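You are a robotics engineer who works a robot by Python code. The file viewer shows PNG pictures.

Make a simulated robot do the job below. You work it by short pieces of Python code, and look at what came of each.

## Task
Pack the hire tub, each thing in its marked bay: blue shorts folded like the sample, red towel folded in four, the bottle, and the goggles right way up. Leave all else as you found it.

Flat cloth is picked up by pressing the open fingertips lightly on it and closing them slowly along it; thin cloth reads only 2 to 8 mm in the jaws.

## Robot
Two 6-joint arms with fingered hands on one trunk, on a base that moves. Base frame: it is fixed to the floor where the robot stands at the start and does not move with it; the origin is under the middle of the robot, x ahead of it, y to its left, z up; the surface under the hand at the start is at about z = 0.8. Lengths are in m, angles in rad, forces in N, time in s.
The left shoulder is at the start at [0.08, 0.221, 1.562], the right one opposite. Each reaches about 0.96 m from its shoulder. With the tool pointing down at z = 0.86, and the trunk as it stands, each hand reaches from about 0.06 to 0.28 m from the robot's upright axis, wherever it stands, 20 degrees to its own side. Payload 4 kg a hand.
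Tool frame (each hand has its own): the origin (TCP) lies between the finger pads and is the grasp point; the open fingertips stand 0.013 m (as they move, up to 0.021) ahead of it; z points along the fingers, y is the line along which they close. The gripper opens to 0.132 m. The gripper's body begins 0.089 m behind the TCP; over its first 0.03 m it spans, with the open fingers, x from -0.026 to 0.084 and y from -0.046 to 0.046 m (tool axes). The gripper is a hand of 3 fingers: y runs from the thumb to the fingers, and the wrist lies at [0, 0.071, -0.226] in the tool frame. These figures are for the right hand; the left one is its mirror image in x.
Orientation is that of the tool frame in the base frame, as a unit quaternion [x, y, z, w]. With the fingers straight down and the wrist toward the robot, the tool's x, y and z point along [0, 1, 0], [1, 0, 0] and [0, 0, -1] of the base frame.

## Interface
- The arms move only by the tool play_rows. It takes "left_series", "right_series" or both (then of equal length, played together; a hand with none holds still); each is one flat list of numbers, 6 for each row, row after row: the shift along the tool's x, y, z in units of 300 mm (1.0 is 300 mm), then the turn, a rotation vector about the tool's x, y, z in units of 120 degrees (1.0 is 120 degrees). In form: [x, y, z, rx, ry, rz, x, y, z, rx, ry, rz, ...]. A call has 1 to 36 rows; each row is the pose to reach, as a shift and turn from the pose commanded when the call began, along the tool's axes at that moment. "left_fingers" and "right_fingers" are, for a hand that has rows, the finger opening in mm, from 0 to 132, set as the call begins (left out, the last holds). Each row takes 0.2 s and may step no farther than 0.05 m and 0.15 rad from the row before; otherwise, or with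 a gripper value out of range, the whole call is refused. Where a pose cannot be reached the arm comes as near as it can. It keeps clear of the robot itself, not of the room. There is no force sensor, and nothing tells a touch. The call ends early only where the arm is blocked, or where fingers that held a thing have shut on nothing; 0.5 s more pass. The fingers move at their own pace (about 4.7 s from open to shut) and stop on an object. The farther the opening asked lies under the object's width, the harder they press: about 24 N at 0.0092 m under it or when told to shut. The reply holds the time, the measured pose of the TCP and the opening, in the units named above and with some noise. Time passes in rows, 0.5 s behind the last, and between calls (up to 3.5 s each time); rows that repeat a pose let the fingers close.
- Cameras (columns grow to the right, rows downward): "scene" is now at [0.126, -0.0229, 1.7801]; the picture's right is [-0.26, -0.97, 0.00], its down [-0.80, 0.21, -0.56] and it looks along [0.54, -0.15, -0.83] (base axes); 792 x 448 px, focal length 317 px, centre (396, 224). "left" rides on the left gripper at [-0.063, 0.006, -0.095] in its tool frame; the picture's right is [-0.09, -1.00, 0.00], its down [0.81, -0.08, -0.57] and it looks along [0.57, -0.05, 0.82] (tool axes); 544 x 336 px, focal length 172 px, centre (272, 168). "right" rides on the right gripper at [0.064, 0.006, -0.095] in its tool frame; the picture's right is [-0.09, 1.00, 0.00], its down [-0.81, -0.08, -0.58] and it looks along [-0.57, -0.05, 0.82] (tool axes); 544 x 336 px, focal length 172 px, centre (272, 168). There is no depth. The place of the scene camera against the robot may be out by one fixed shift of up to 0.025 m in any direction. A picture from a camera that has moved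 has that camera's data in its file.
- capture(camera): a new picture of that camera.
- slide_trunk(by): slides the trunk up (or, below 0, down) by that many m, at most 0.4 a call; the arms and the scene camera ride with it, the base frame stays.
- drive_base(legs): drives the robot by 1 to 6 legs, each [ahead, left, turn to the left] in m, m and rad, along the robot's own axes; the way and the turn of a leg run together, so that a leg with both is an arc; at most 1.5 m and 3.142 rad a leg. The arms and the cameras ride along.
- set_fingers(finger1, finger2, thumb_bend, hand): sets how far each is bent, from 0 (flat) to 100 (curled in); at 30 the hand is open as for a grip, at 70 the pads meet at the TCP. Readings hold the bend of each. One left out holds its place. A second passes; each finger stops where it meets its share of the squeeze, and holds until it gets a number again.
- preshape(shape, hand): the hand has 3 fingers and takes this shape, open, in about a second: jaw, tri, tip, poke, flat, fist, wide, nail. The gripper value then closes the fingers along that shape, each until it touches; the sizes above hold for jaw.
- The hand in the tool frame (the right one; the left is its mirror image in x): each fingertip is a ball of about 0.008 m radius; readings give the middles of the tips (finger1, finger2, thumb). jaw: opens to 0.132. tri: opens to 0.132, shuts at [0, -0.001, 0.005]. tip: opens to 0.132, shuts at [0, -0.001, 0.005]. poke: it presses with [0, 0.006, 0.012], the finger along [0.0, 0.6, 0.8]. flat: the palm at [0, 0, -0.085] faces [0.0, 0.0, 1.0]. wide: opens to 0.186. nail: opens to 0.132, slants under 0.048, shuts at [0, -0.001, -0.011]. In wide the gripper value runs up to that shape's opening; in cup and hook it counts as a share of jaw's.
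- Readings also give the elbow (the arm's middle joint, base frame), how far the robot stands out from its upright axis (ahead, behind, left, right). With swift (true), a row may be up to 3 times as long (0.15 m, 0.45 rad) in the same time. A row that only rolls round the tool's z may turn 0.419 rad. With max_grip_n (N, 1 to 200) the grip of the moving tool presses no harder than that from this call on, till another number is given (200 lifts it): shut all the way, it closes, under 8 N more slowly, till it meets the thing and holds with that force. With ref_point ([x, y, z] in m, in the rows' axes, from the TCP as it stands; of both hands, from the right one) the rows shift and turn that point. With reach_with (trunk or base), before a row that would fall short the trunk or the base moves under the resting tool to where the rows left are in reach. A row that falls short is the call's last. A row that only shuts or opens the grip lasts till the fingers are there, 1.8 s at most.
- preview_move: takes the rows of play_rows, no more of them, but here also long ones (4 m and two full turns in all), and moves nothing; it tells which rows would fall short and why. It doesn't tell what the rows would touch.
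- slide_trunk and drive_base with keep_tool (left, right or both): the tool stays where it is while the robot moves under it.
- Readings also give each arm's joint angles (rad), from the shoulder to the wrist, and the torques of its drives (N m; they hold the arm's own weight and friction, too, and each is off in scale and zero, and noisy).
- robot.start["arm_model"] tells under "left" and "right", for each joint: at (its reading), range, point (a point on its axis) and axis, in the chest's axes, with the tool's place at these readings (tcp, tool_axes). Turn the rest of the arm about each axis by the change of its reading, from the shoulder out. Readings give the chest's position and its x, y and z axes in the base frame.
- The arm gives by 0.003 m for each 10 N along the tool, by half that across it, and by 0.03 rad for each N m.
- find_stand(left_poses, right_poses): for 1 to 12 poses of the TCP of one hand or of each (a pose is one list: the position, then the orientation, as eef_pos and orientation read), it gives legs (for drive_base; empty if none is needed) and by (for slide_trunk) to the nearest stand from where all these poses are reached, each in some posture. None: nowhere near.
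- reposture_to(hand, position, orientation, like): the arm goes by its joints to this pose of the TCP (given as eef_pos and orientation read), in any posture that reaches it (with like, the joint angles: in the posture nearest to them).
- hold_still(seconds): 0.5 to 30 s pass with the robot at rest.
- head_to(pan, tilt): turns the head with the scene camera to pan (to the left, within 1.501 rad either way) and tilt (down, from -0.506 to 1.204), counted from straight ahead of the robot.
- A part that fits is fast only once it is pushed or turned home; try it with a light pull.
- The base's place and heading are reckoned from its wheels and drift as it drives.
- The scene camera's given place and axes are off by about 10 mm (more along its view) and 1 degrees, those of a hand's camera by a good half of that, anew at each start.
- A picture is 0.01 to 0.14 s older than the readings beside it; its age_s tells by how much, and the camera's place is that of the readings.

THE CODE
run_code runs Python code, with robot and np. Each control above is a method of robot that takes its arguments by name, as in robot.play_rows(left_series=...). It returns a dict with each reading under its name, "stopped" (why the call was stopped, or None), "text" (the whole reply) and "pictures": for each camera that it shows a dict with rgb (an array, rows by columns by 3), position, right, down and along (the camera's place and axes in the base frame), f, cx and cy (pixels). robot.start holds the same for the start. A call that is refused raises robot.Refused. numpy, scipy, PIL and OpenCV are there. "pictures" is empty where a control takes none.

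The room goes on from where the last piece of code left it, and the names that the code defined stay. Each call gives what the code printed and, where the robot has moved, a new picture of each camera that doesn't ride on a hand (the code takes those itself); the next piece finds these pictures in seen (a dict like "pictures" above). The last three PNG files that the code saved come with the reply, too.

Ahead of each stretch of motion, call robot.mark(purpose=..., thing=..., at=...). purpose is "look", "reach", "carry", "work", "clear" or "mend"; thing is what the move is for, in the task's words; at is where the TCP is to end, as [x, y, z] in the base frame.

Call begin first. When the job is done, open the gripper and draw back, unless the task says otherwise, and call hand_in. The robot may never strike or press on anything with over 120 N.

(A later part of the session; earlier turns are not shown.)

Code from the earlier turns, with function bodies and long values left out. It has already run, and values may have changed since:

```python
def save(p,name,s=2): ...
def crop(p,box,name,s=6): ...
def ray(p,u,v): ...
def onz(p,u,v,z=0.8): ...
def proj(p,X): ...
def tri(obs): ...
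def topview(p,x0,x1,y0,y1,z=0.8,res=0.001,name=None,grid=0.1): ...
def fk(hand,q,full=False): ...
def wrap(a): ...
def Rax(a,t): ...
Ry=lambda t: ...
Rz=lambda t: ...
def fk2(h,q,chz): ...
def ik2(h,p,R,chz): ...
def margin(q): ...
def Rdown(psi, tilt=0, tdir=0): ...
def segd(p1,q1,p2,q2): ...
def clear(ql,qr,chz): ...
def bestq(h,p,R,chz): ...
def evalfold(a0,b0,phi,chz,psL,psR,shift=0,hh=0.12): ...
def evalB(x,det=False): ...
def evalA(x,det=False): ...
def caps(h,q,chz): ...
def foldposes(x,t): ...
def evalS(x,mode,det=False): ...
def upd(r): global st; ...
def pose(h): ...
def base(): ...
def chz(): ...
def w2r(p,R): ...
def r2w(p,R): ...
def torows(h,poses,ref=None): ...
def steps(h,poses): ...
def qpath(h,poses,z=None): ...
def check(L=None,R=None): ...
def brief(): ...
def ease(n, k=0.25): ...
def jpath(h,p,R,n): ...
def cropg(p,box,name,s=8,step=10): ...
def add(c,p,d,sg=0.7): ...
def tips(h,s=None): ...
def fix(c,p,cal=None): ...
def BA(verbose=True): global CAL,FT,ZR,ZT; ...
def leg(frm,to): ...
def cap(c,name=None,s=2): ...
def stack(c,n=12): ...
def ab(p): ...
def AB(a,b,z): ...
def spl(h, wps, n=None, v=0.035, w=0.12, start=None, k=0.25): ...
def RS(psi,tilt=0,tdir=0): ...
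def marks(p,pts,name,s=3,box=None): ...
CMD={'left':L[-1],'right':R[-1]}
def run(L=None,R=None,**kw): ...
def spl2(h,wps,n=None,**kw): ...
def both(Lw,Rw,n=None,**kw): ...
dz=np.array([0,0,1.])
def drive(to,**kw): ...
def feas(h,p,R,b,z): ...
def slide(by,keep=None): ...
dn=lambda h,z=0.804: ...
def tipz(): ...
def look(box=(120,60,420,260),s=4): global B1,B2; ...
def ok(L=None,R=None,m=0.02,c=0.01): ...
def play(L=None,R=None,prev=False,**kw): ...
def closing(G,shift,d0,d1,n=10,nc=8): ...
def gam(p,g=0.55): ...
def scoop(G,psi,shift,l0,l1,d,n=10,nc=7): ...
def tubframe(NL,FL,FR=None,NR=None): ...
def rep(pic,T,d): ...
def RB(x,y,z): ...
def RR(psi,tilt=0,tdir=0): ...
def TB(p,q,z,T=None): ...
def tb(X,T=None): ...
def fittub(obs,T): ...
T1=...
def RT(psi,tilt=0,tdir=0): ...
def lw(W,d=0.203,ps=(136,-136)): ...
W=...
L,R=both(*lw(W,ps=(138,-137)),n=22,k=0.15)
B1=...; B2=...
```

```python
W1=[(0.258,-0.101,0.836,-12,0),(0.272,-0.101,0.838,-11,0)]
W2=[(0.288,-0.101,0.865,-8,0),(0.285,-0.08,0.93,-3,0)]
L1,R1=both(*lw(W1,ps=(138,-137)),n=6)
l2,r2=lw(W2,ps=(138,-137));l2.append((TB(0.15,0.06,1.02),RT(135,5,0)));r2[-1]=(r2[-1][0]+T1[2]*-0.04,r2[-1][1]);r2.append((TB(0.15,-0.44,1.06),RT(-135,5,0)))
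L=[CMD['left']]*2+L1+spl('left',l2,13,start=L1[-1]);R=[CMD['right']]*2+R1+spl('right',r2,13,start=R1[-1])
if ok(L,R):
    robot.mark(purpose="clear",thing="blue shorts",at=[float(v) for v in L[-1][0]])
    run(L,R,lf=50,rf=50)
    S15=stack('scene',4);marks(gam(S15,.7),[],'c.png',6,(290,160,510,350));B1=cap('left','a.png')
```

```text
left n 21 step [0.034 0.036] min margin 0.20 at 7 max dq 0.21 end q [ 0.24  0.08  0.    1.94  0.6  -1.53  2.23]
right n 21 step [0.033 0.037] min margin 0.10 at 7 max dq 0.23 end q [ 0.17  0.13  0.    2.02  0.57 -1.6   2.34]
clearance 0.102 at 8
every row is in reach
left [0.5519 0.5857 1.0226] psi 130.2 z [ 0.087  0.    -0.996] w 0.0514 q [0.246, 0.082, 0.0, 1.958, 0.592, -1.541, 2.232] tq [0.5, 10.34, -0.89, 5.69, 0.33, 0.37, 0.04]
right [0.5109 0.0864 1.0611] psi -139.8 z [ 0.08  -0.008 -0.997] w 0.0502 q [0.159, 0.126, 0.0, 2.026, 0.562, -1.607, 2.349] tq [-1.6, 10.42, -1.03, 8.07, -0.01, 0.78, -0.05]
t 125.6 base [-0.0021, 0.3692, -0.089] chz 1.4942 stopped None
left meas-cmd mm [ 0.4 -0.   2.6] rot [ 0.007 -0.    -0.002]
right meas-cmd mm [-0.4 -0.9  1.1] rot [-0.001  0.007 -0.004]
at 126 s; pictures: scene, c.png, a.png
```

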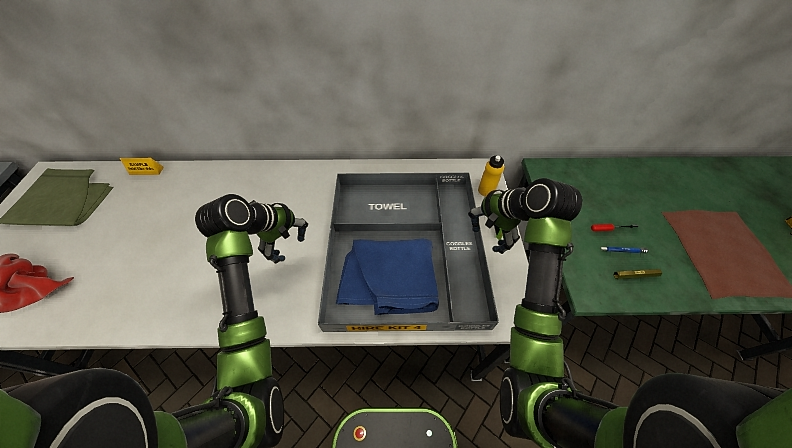

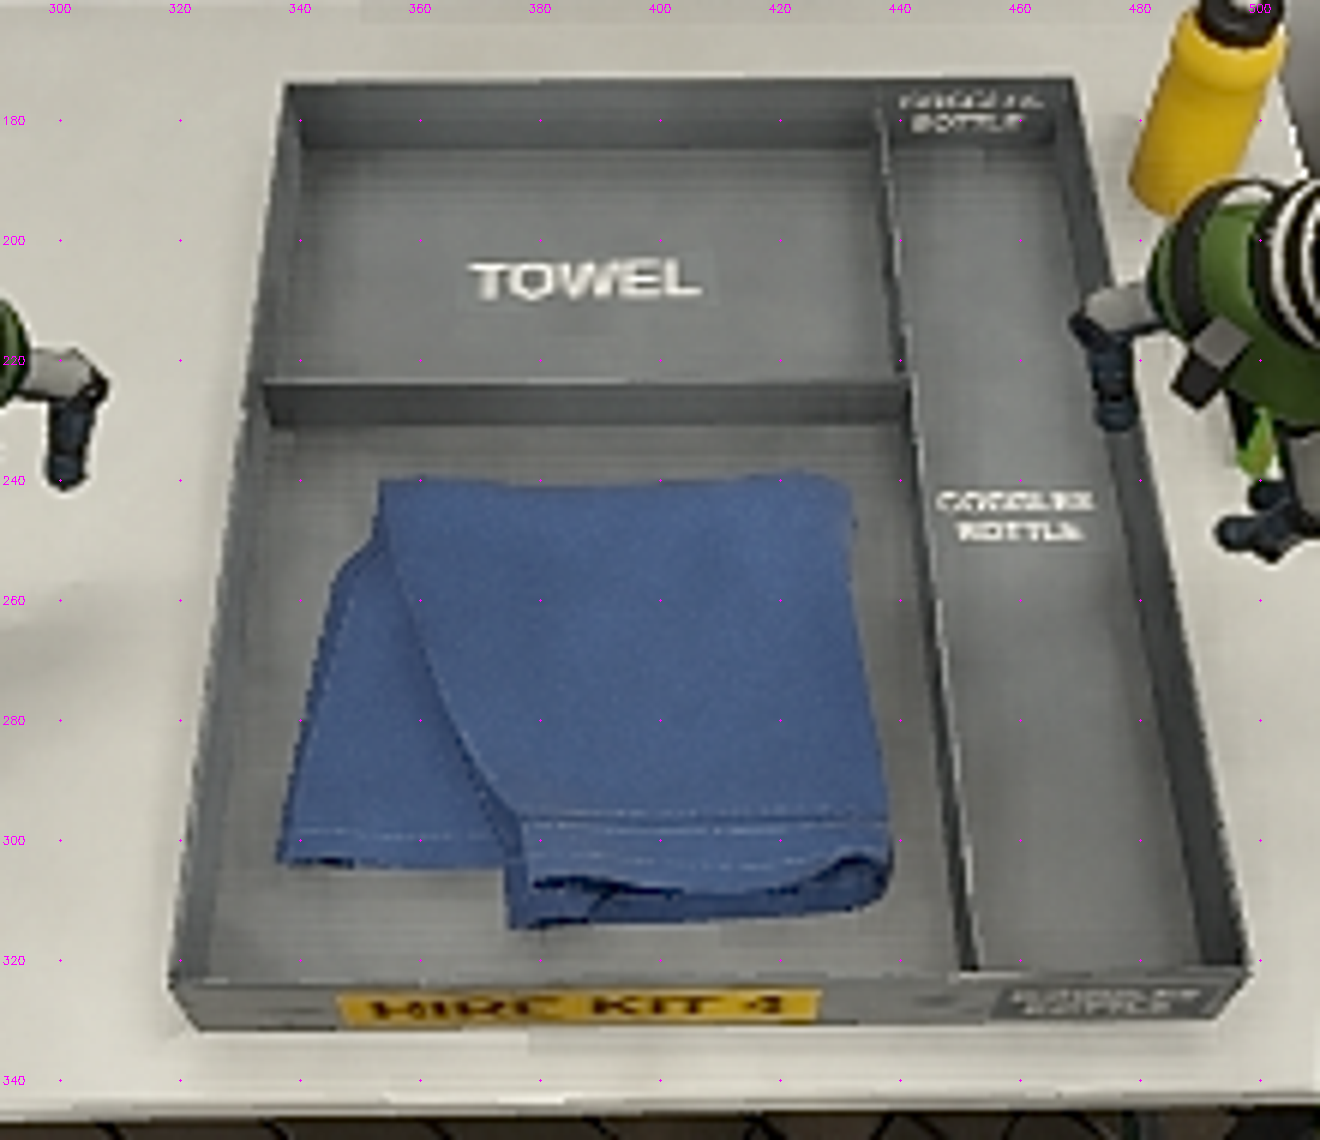

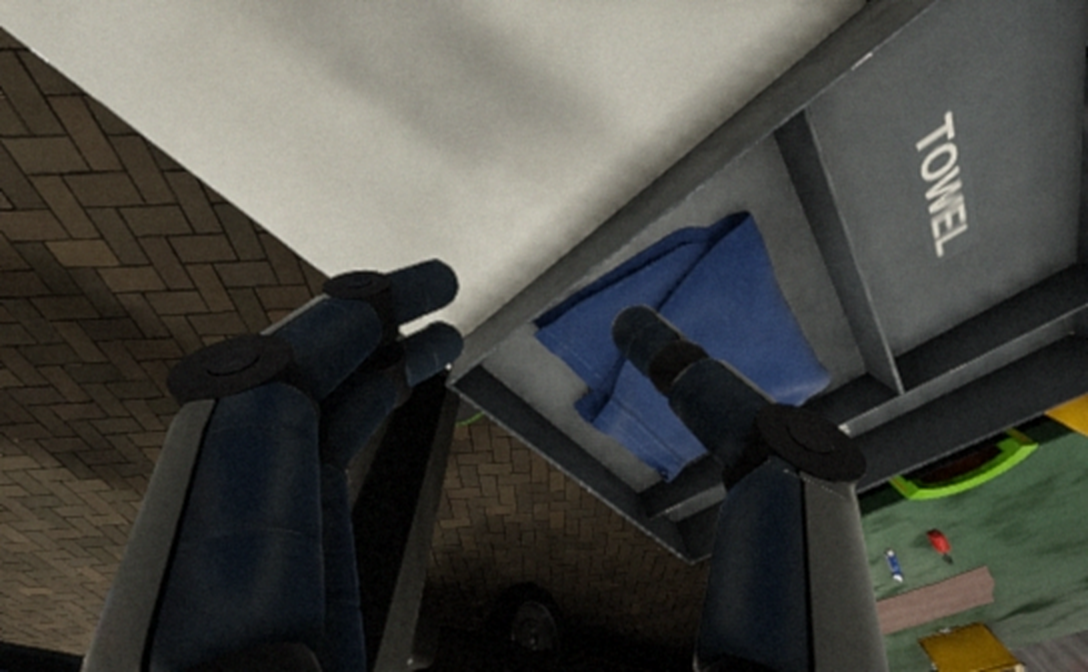

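```python
robot.mark(purpose="reach",thing="red towel",at=[0.63,1.68,1.02])
drive([0.09,1.47,np.radians(-4)])
S16=stack('scene',8);B1=stack('left',4);B2=stack('right',4)
cropg(gam(S16,.7),(330,215,470,335),'c.png',10);marks(gam(B1,.7),[],'a.png');marks(gam(B2,.7),[],'b.png')
```

```text
left [0.6538 1.7142 1.023 ] psi 129.9 z [ 0.087 -0.    -0.996] w 0.0514 q [0.246, 0.08, 0.0, 1.96, 0.593, -1.543, 2.232] tq [0.79, 10.73, -0.65, 5.37, 0.29, 0.37, 0.02]
right [0.6103 1.2146 1.061 ] psi -140.1 z [ 0.081 -0.007 -0.997] w 0.0502 q [0.161, 0.124, 0.0, 2.028, 0.562, -1.607, 2.349] tq [-1.48, 10.32, -0.68, 8.51, 0.02, 0.75, -0.07]
t 131.7 base [0.097, 1.5009, -0.094] chz 1.4942 stopped None
[array([ 2.1, -0.4,  3. ]), array([ 1.3, -1.9,  1. ])]
at 132 s; pictures: scene, c.png, a.png, b.png
```

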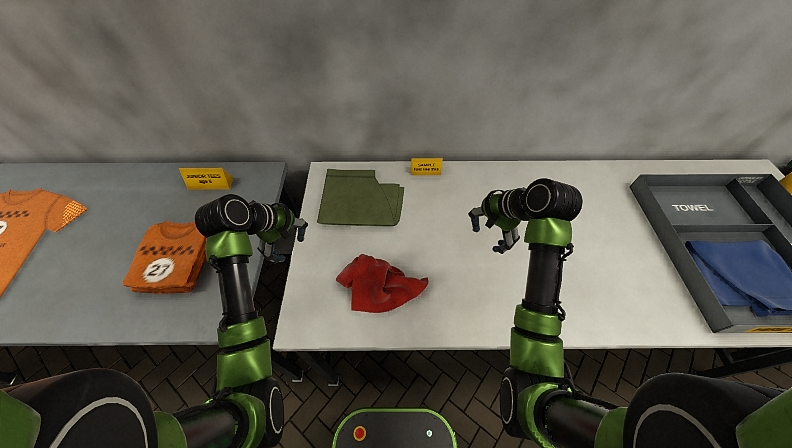

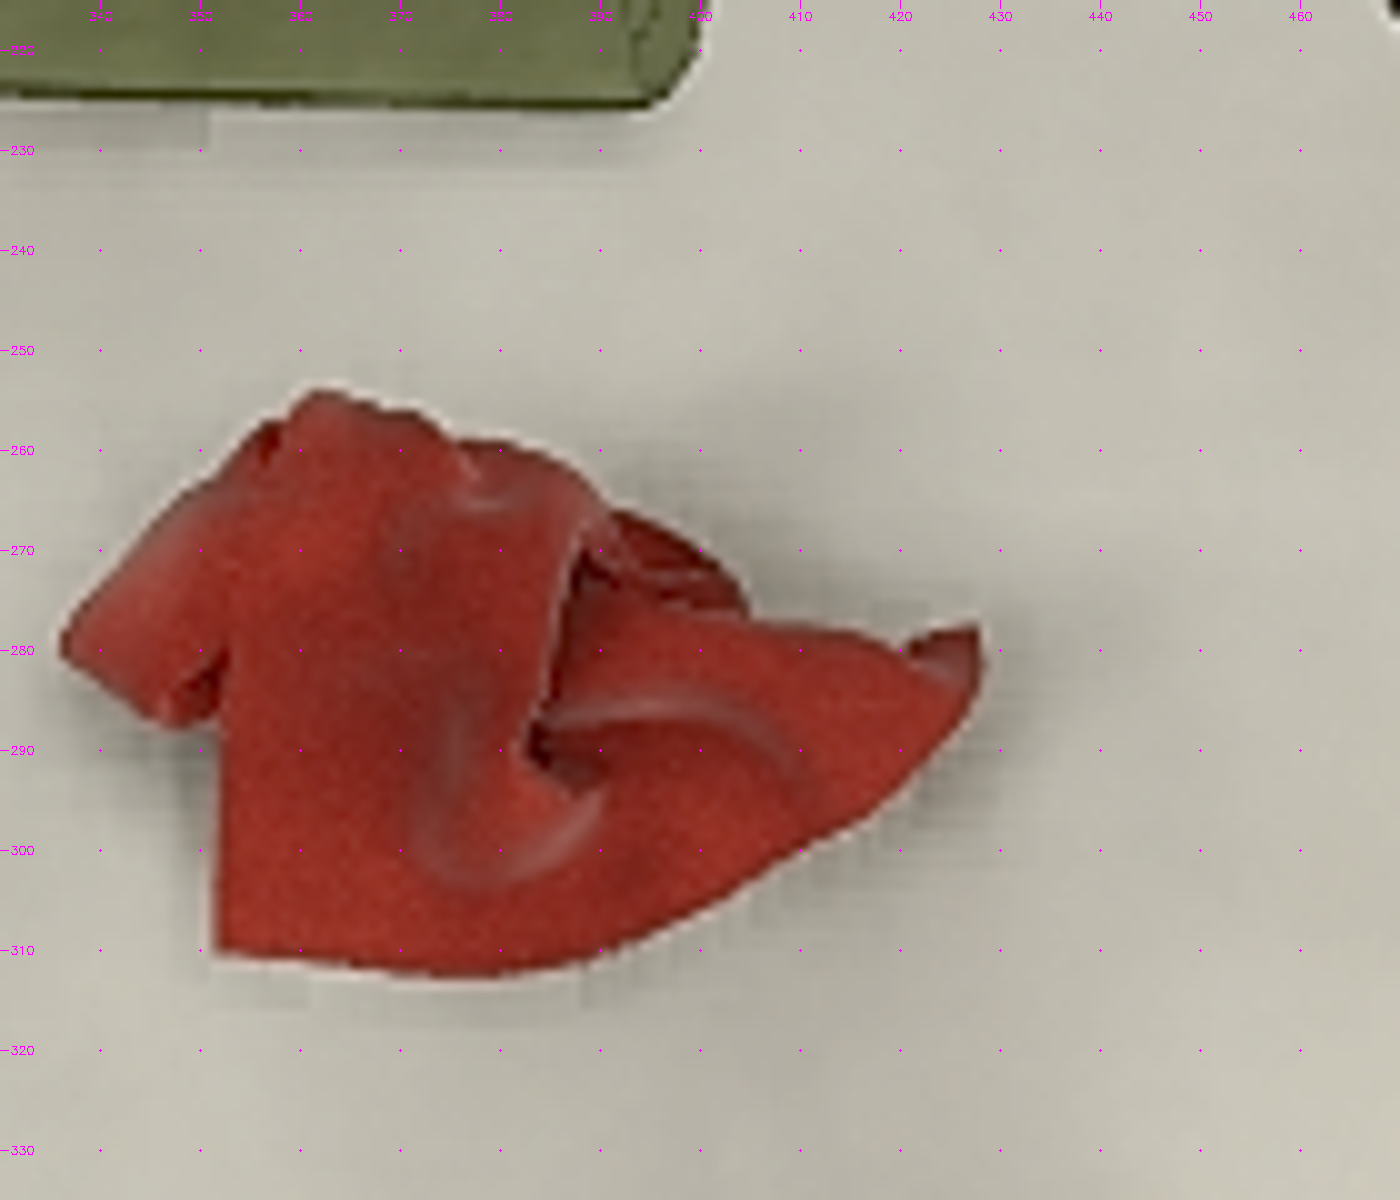

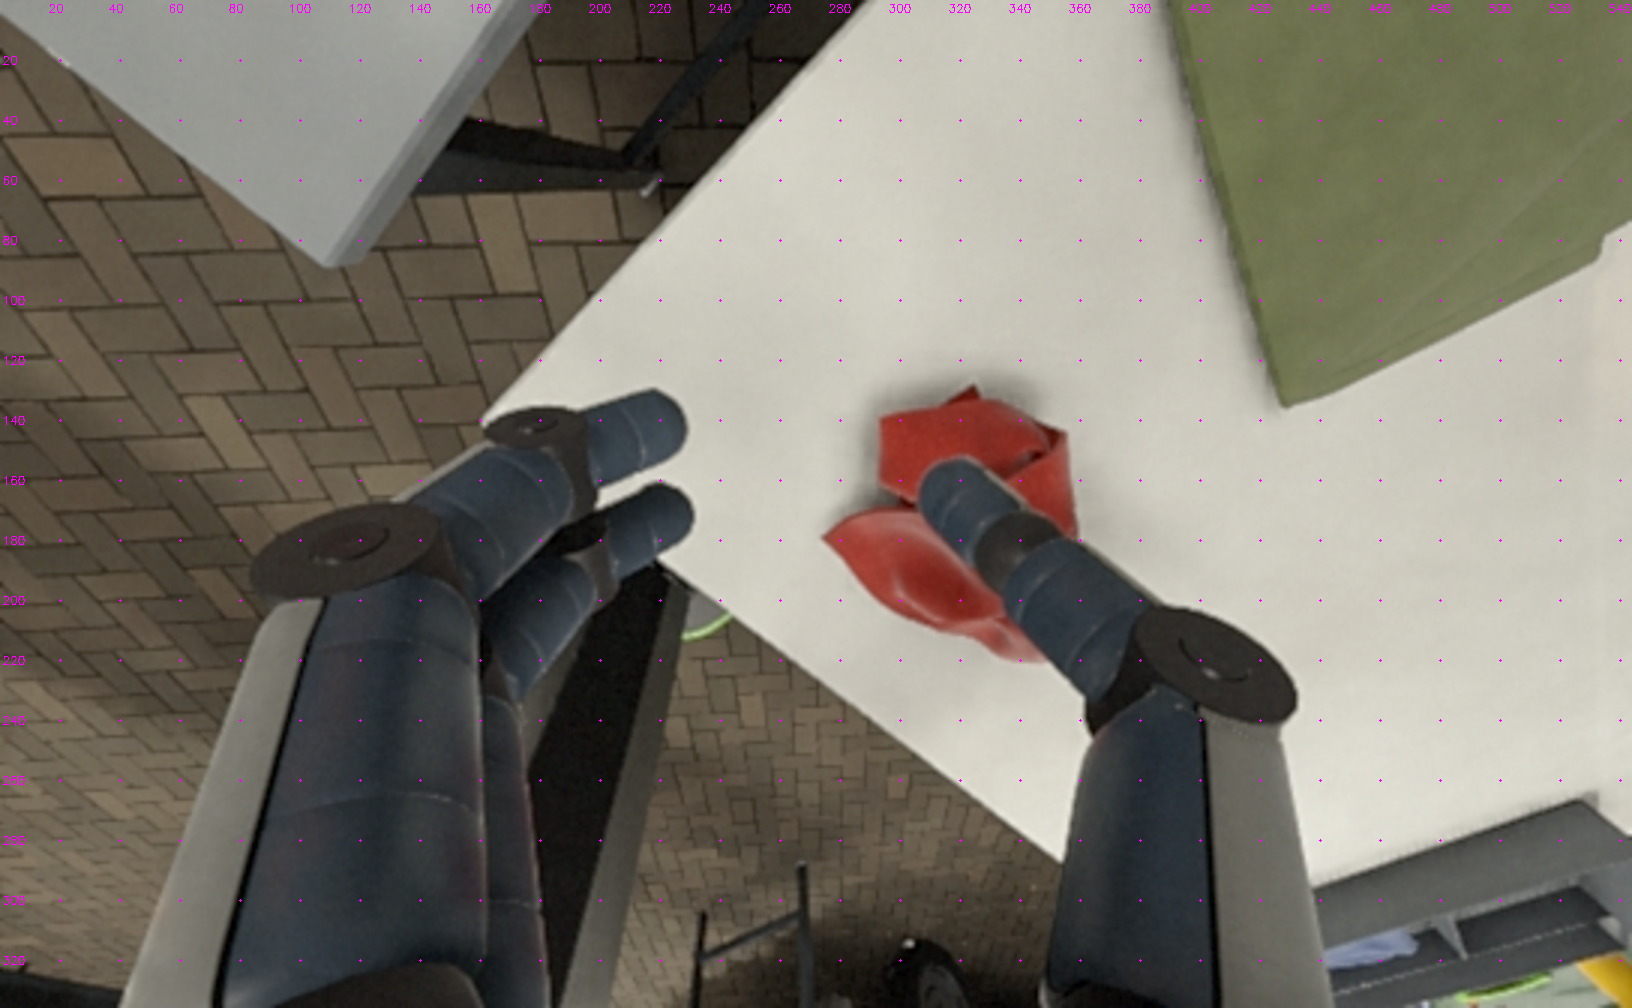

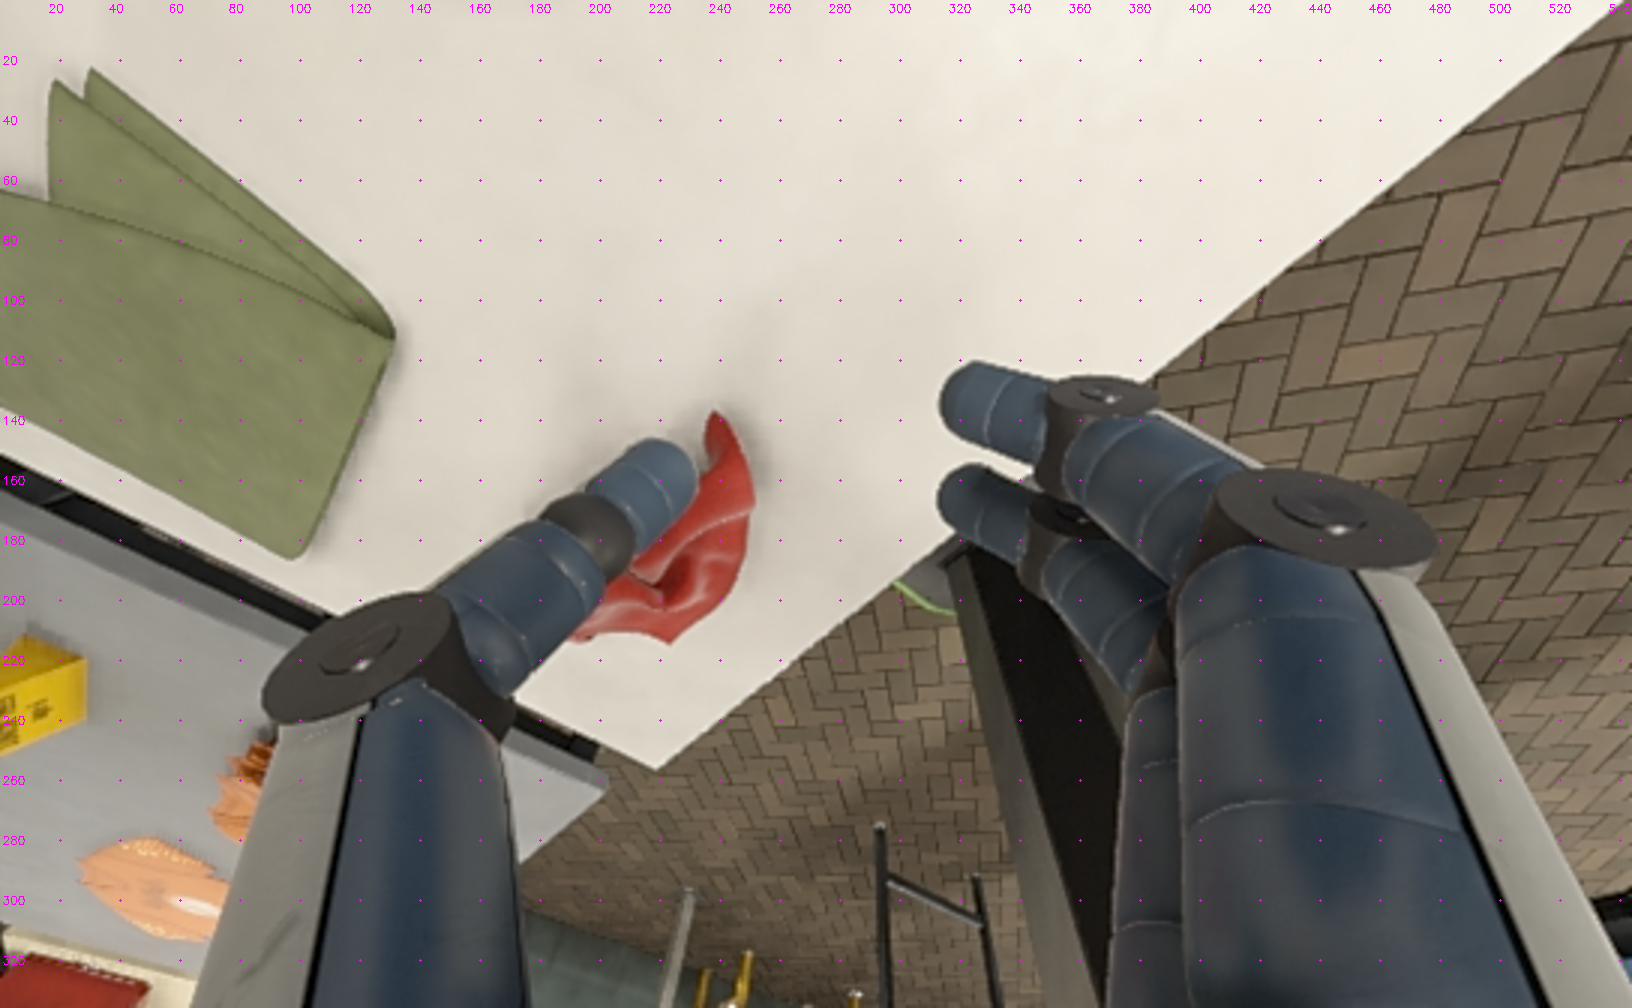

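```python
def rb(X): return w2r(X,np.eye(3))[0]
K1,e=tri([(S16,351.5,310),(B1,274,179),(B2,223,214.5)]);print(K1,rb(K1),e)
K2,e=tri([(S16,427.7,277.5),(B2,238,137)]);print(K2,rb(K2),e)
E=[onz(S16,u,v,z) for u,v,z in [(351.5,310,K1[2]),(365,312,.805),(380,313,.805),(395,308.5,.805),(410,300,.815),(420,294,.83),(427,286,.825),(427.7,277.5,K2[2])]]
print(np.array([rb(x) for x in E]),np.linalg.norm(np.diff(E,axis=0),axis=1).sum())
print('table edge',rb(onz(S16,275,350,.802)),rb(onz(S16,600,347.5,.802)),'sample',rb(onz(S16,395,226,.802)),'sign',rb(onz(S16,442,175,.802)),'tub',rb(onz(S16,713,332,.802)))
cropg(gam(B2,.8),(180,120,280,230),'b.png',10);cropg(gam(B1,.8),(260,115,380,235),'a.png',9)
```

```text
[0.5535 1.582  0.8079] [0.4469 0.1236 0.8079] [array([-0.1,  0.2]), array([ 0.3, -0.1]), array([-0. ,  0.1])]
[0.6354 1.3404 0.8093] [ 0.5511 -0.1093  0.8093] [array([0.3, 0.3]), array([-0.6,  0.1])]
[[ 0.4475  0.1234  0.8079]
 [ 0.4425  0.0833  0.805 ]
 [ 0.4395  0.0388  0.805 ]
 [ 0.4532 -0.0056  0.805 ]
 [ 0.4758 -0.0505  0.815 ]
 [ 0.4886 -0.0801  0.83  ]
 [ 0.5165 -0.103   0.825 ]
 [ 0.5522 -0.1085  0.8093]] 0.29422480478288743
table edge [0.3356 0.3276 0.802 ] [ 0.3424 -0.5786  0.802 ] sample [ 0.7543 -0.0051  0.802 ] sign [ 1.0012 -0.1918  0.802 ] tub [ 0.3852 -0.9194  0.802 ]
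at 132 s; pictures: b.png, a.png
```

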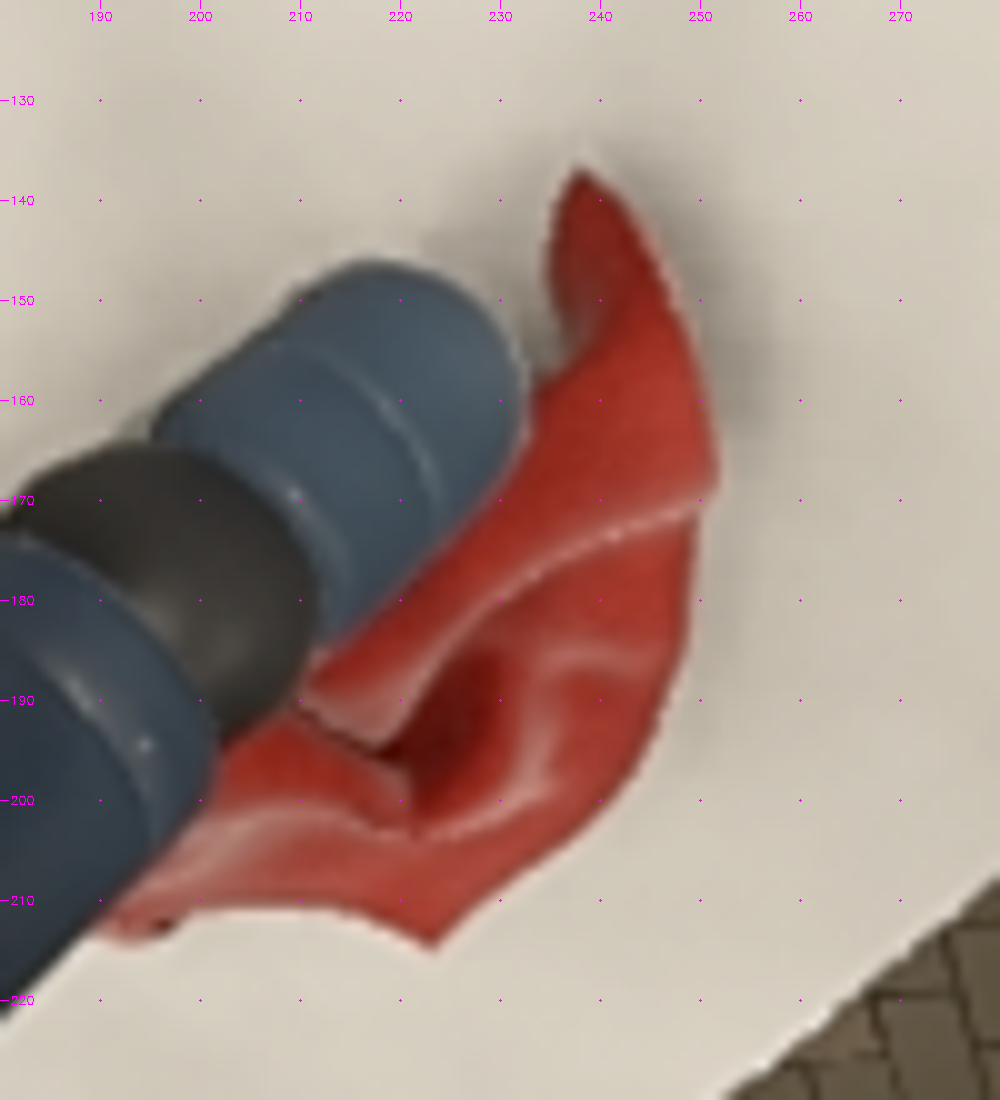

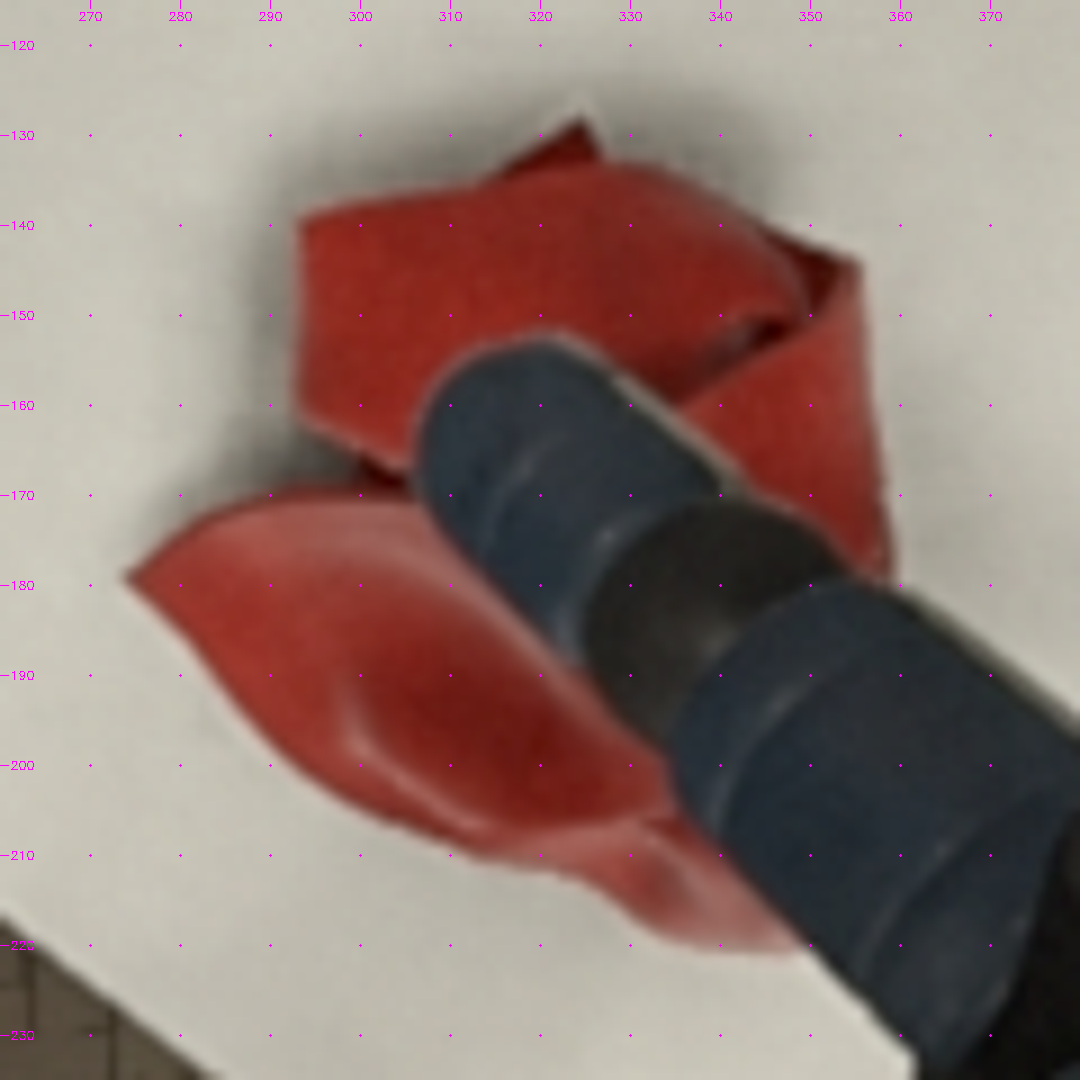

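```python
brief()
for h in CMD: CMD[h]=(pose(h)[0]-[0,0,0.001],CMD[h][1])
L,R=both([(RB(0.49,0.16,0.95),RR(143,3,0)),(RB(0.458,0.09,0.885),RR(148))],[(RB(0.52,-0.16,0.96),RR(-145,3,0)),(RB(0.525,-0.10,0.89),RR(-150))])
if ok(L,R):
    robot.mark(purpose="reach",thing="red towel",at=[float(v) for v in L[-1][0]])
    PB1,PB2=B1,B2
    run(L,R)
    B1=stack('left',4);B2=stack('right',4);S17=cap('scene')
    marks(gam(B1,.7),dn('left')+[K1,K2],'a.png');marks(gam(B2,.7),dn('right')+[K1,K2],'b.png')
```

```text
left [0.6538 1.7142 1.023 ] psi 129.9 z [ 0.087 -0.    -0.996] w 0.0514 q [0.246, 0.08, 0.0, 1.96, 0.593, -1.543, 2.232] tq [0.79, 10.73, -0.65, 5.37, 0.29, 0.37, 0.02]
right [0.6103 1.2146 1.061 ] psi -140.1 z [ 0.081 -0.007 -0.997] w 0.0502 q [0.161, 0.124, 0.0, 2.028, 0.562, -1.607, 2.349] tq [-1.48, 10.32, -0.68, 8.51, 0.02, 0.75, -0.07]
t 131.7 base [0.097, 1.5009, -0.094] chz 1.4942 stopped None
left n 9 step [0.03  0.031] min margin 0.19 at 8 max dq 0.09 end q [-0.28 -0.14  0.    1.8   0.21 -0.99  2.81]
right n 9 step [0.028 0.042] min margin 0.22 at 8 max dq 0.09 end q [-0.22  0.03  0.    1.64  0.23 -1.01  2.78]
clearance 0.102 at 8
every row is in reach
left [0.561  1.5495 0.8848] psi 142.6 z [ 0.003  0.008 -1.   ] w 0.0514 q [-0.284, -0.152, 0.0, 1.813, 0.197, -0.991, 2.815] tq [1.07, 6.76, -0.78, 5.79, 0.2, 0.35, 0.0]
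right [0.6098 1.3535 0.8911] psi -155.7 z [-0.005 -0.004 -1.   ] w 0.0502 q [-0.236, 0.023, 0.0, 1.651, 0.211, -1.011, 2.803] tq [-1.49, 8.73, -0.52, 9.58, -0.16, 0.93, -0.13]
t 134.0 base [0.097, 1.501, -0.094] chz 1.4942 stopped None
left meas-cmd mm [-0.4  2.  -0.2] rot [ 0.008 -0.003  0.   ]
right meas-cmd mm [-0.5  1.4  1.1] rot [-0.004  0.005 -0.005]
at 134 s; pictures: scene, a.png, b.png
```

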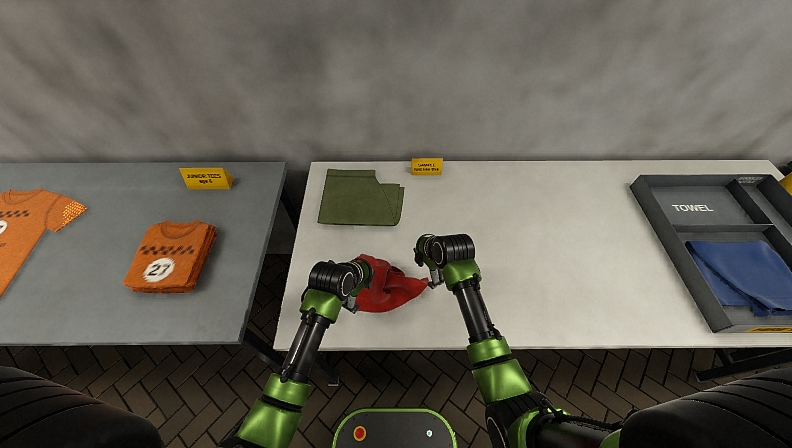

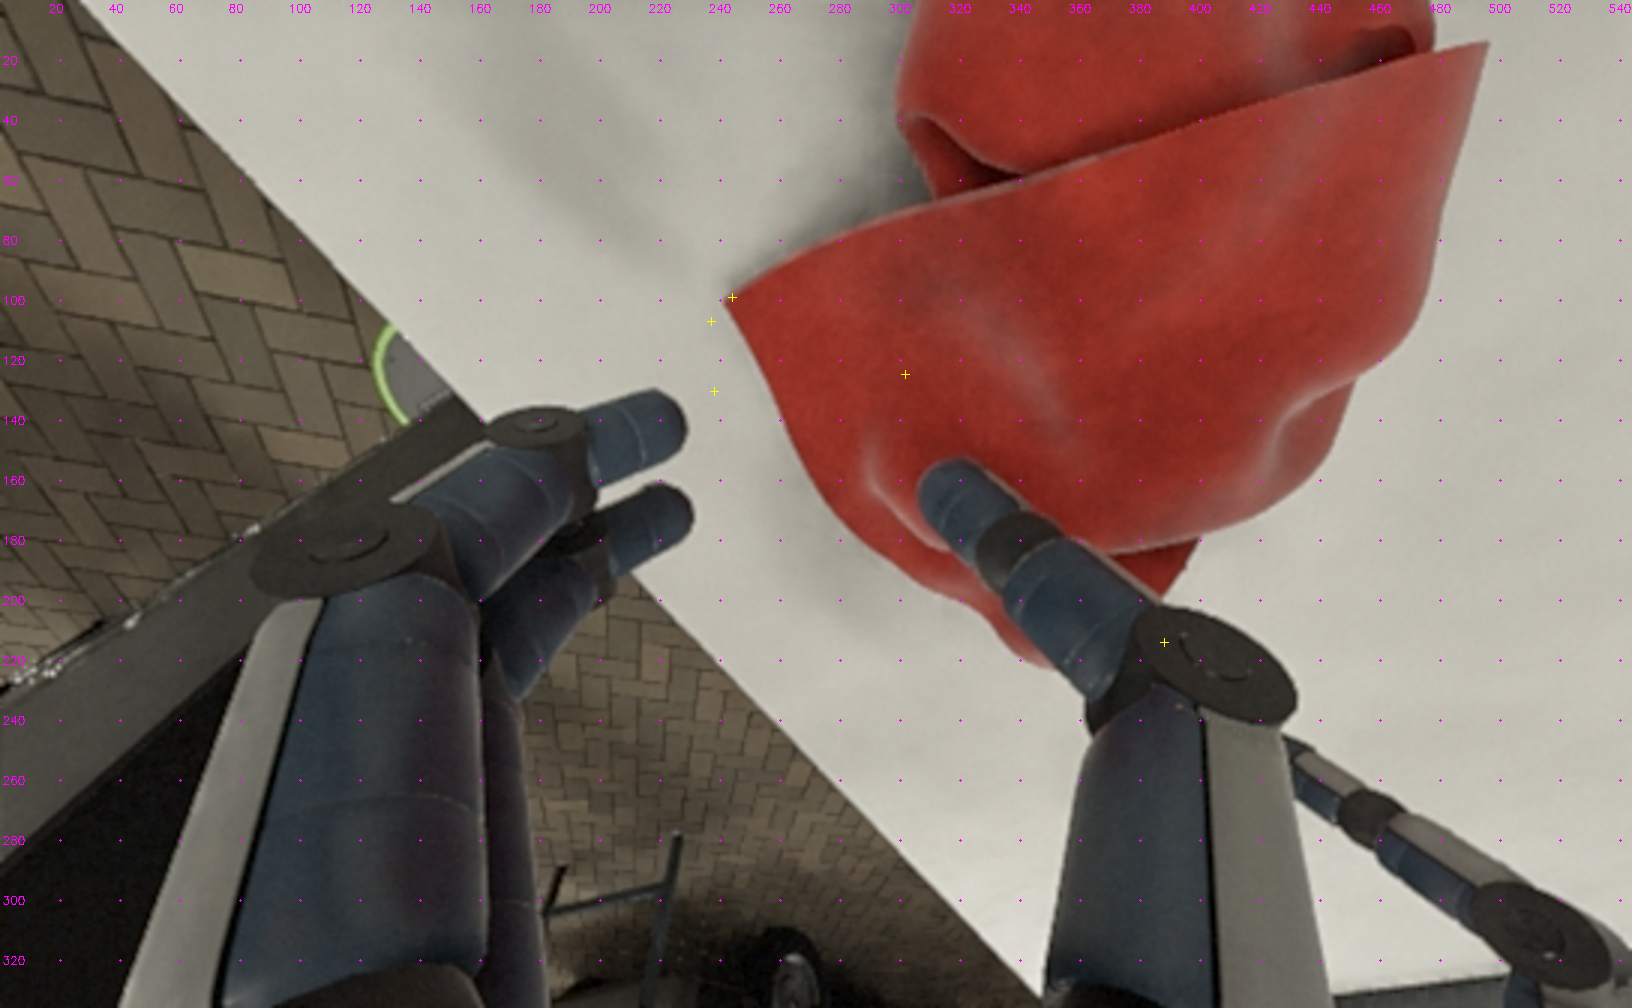

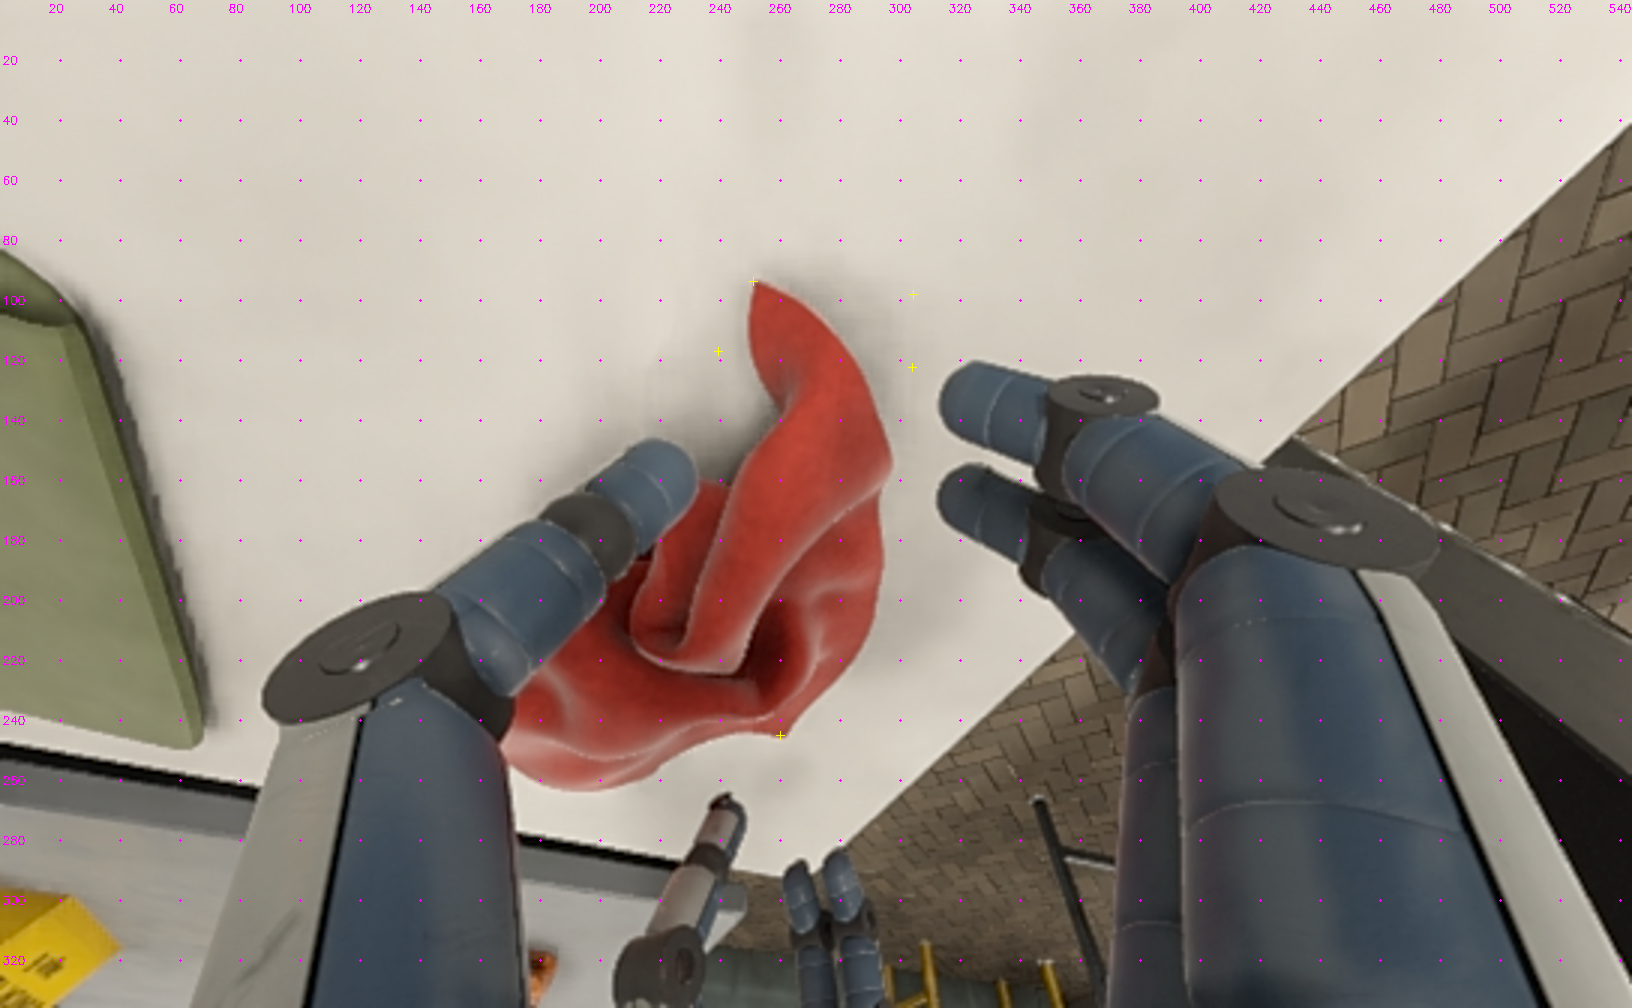

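```python
def dense(c,n=200):
    c=np.array(c,float);t=np.r_[0,np.cumsum(np.linalg.norm(np.diff(c,axis=0),axis=1))];s=np.linspace(0,t[-1],n);return np.c_[np.interp(s,t,c[:,0]),np.interp(s,t,c[:,1])]
def curve3(p,pts,q,c,zs=np.arange(0.802,0.89,0.001)):
    D=dense(c)
    for u,v in pts:
        Xs=[onz(p,u,v,z) for z in zs];d=[np.linalg.norm(D-proj(q,X),axis=1).min() for X in Xs];i=int(np.argmin(d));print((u,v),rb(Xs[i]),round(d[i],2),'zrange',zs[np.array(d)<d[i]+0.6][[0,-1]])
se=[(427.7,277.5),(428.3,281),(426.5,287),(421,293),(415,297.5),(408,301.3),(400,306),(390,310.5),(378,312.8),(365,311.7),(351.5,310)]
print('short');curve3(B2,[(262,97),(275,108),(286,125),(292,143),(297,155),(293,170),(293,195),(283,222)],S16,se)
print('long');curve3(B2,[(249.5,105),(251,117),(256,127),(261,134)],S16,[(427.7,277.5),(424,278.3),(420.5,279.8),(416,282)])
print('long via earlier right view');curve3(B2,[(249.5,105),(251,117),(256,127)],PB2,[(238,137),(235.5,141),(234.8,147),(236,153),(237.5,156)])
print('C1 long');curve3(B1,[(255,90),(270,82),(290,74),(312,67)],S16,[(351.5,310),(351.7,300),(352.2,288),(353,279)])
print('C1 short');curve3(B1,[(250,115),(258,133),(266,152),(278,172)],S16,se)
print(rb(onz(B1,241.5,100,0.806)))
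```

```text
short
(262, 97) [ 0.5404 -0.1098  0.804 ] 0.07 zrange [0.802 0.811]
(275, 108) [ 0.5242 -0.105   0.802 ] 0.33 zrange [0.802 0.814]
(286, 125) [ 0.5118 -0.1017  0.828 ] 0.21 zrange [0.815 0.837]
(292, 143) [ 0.4964 -0.0857  0.823 ] 0.05 zrange [0.816 0.869]
(297, 155) [ 0.5067 -0.1012  0.878 ] 0.08 zrange [0.825 0.882]
(293, 170) [ 0.4754 -0.0509  0.814 ] 0.1 zrange [0.81  0.819]
(293, 195) [ 0.4547 -0.0131  0.812 ] 0.11 zrange [0.808 0.816]
(283, 222) [0.439  0.0482 0.808 ] 0.21 zrange [0.807 0.81 ]
long
(249.5, 105) [ 0.5489 -0.1     0.812 ] 0.02 zrange [0.807 0.817]
(251, 117) [ 0.5436 -0.0915  0.817 ] 0.02 zrange [0.81  0.824]
(256, 127) [ 0.5367 -0.09    0.832 ] 0.03 zrange [0.825 0.838]
(261, 134) [ 0.5315 -0.0912  0.845 ] 0.04 zrange [0.839 0.85 ]
long via earlier right view
(249.5, 105) [ 0.5489 -0.1012  0.816 ] 0.01 zrange [0.802 0.837]
(251, 117) [ 0.5436 -0.0911  0.816 ] 0.01 zrange [0.802 0.832]
(256, 127) [ 0.5362 -0.0876  0.826 ] 0.04 zrange [0.814 0.838]
C1 long
(255, 90) [0.4592 0.1252 0.802 ] 0.15 zrange [0.802 0.809]
(270, 82) [0.4752 0.1253 0.805 ] 0.05 zrange [0.802 0.813]
(290, 74) [0.4937 0.1247 0.817 ] 0.03 zrange [0.81  0.823]
(312, 67) [0.5095 0.1235 0.831 ] 0.04 zrange [0.825 0.837]
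C1 short
(250, 115) [0.445  0.1089 0.811 ] 0.15 zrange [0.807 0.814]
(258, 133) [0.4425 0.0886 0.81  ] 0.04 zrange [0.807 0.813]
(266, 152) [0.4396 0.0653 0.811 ] 0.04 zrange [0.809 0.814]
(278, 172) [0.4397 0.0344 0.811 ] 0.15 zrange [0.809 0.814]
[0.4438 0.1238 0.806 ]
at 134 s; pictures: none, as the robot has not moved
```

```python
GL=(RB(0.450,0.089,0.815),RR(148));GR=(RB(0.494,-0.0995,0.815),RR(-156))
L,R=both([(GL[0]+0.045*dz,GL[1]),GL],[(GR[0]+0.05*dz,GR[1]),GR],n=10)
if ok(L,R):
    robot.mark(purpose="reach",thing="red towel",at=[float(v) for v in GL[0]])
    run(L,R);tipz()
    B1=cap('left');B2=cap('right');marks(gam(B1,.7),[],'a.png',4,(120,50,420,260));marks(gam(B2,.7),[],'b.png',4,(120,50,420,260))
```

```text
left n 10 step [0.008 0.008] min margin 0.19 at 0 max dq 0.03 end q [-0.29 -0.13  0.    1.59  0.24 -0.79  2.77]
right n 10 step [0.012 0.027] min margin 0.06 at 4 max dq 0.04 end q [-0.26 -0.03  0.    1.49  0.15 -0.77  2.91]
clearance 0.094 at 9
every row is in reach
left [0.5533 1.5496 0.8157] psi 142.6 z [ 0.005  0.007 -1.   ] w 0.0514 q [-0.291, -0.147, 0.0, 1.604, 0.23, -0.787, 2.768] tq [1.05, 5.79, -1.05, 4.11, 0.16, 0.14, 0.02]
right [0.58   1.357  0.8192] psi -161.6 z [ 0.001  0.002 -1.   ] w 0.0496 q [-0.272, -0.038, 0.0, 1.506, 0.133, -0.775, 2.934] tq [-1.09, 5.23, -0.15, 6.2, -0.36, 0.3, -0.13]
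t 136.6 base [0.097, 1.501, -0.094] chz 1.4943 stopped None
left meas-cmd mm [-0.1  2.2  0.7] rot [ 0.007 -0.005  0.   ]
right meas-cmd mm [0.5 1.4 4.2] rot [ 0.002 -0.001 -0.004]
[[-0.0123, 0.033, 0.0045], [0.0123, 0.0324, 0.0047], [-0.0003, -0.0342, 0.0042]] [[0.0126, 0.0329, 0.0048], [-0.0119, 0.033, 0.0047], [0.0006, -0.0322, 0.0037]]
[0.8033 0.8029 0.8035] [0.8063 0.8065 0.8076]
at 137 s; pictures: scene, a.png, b.png
```

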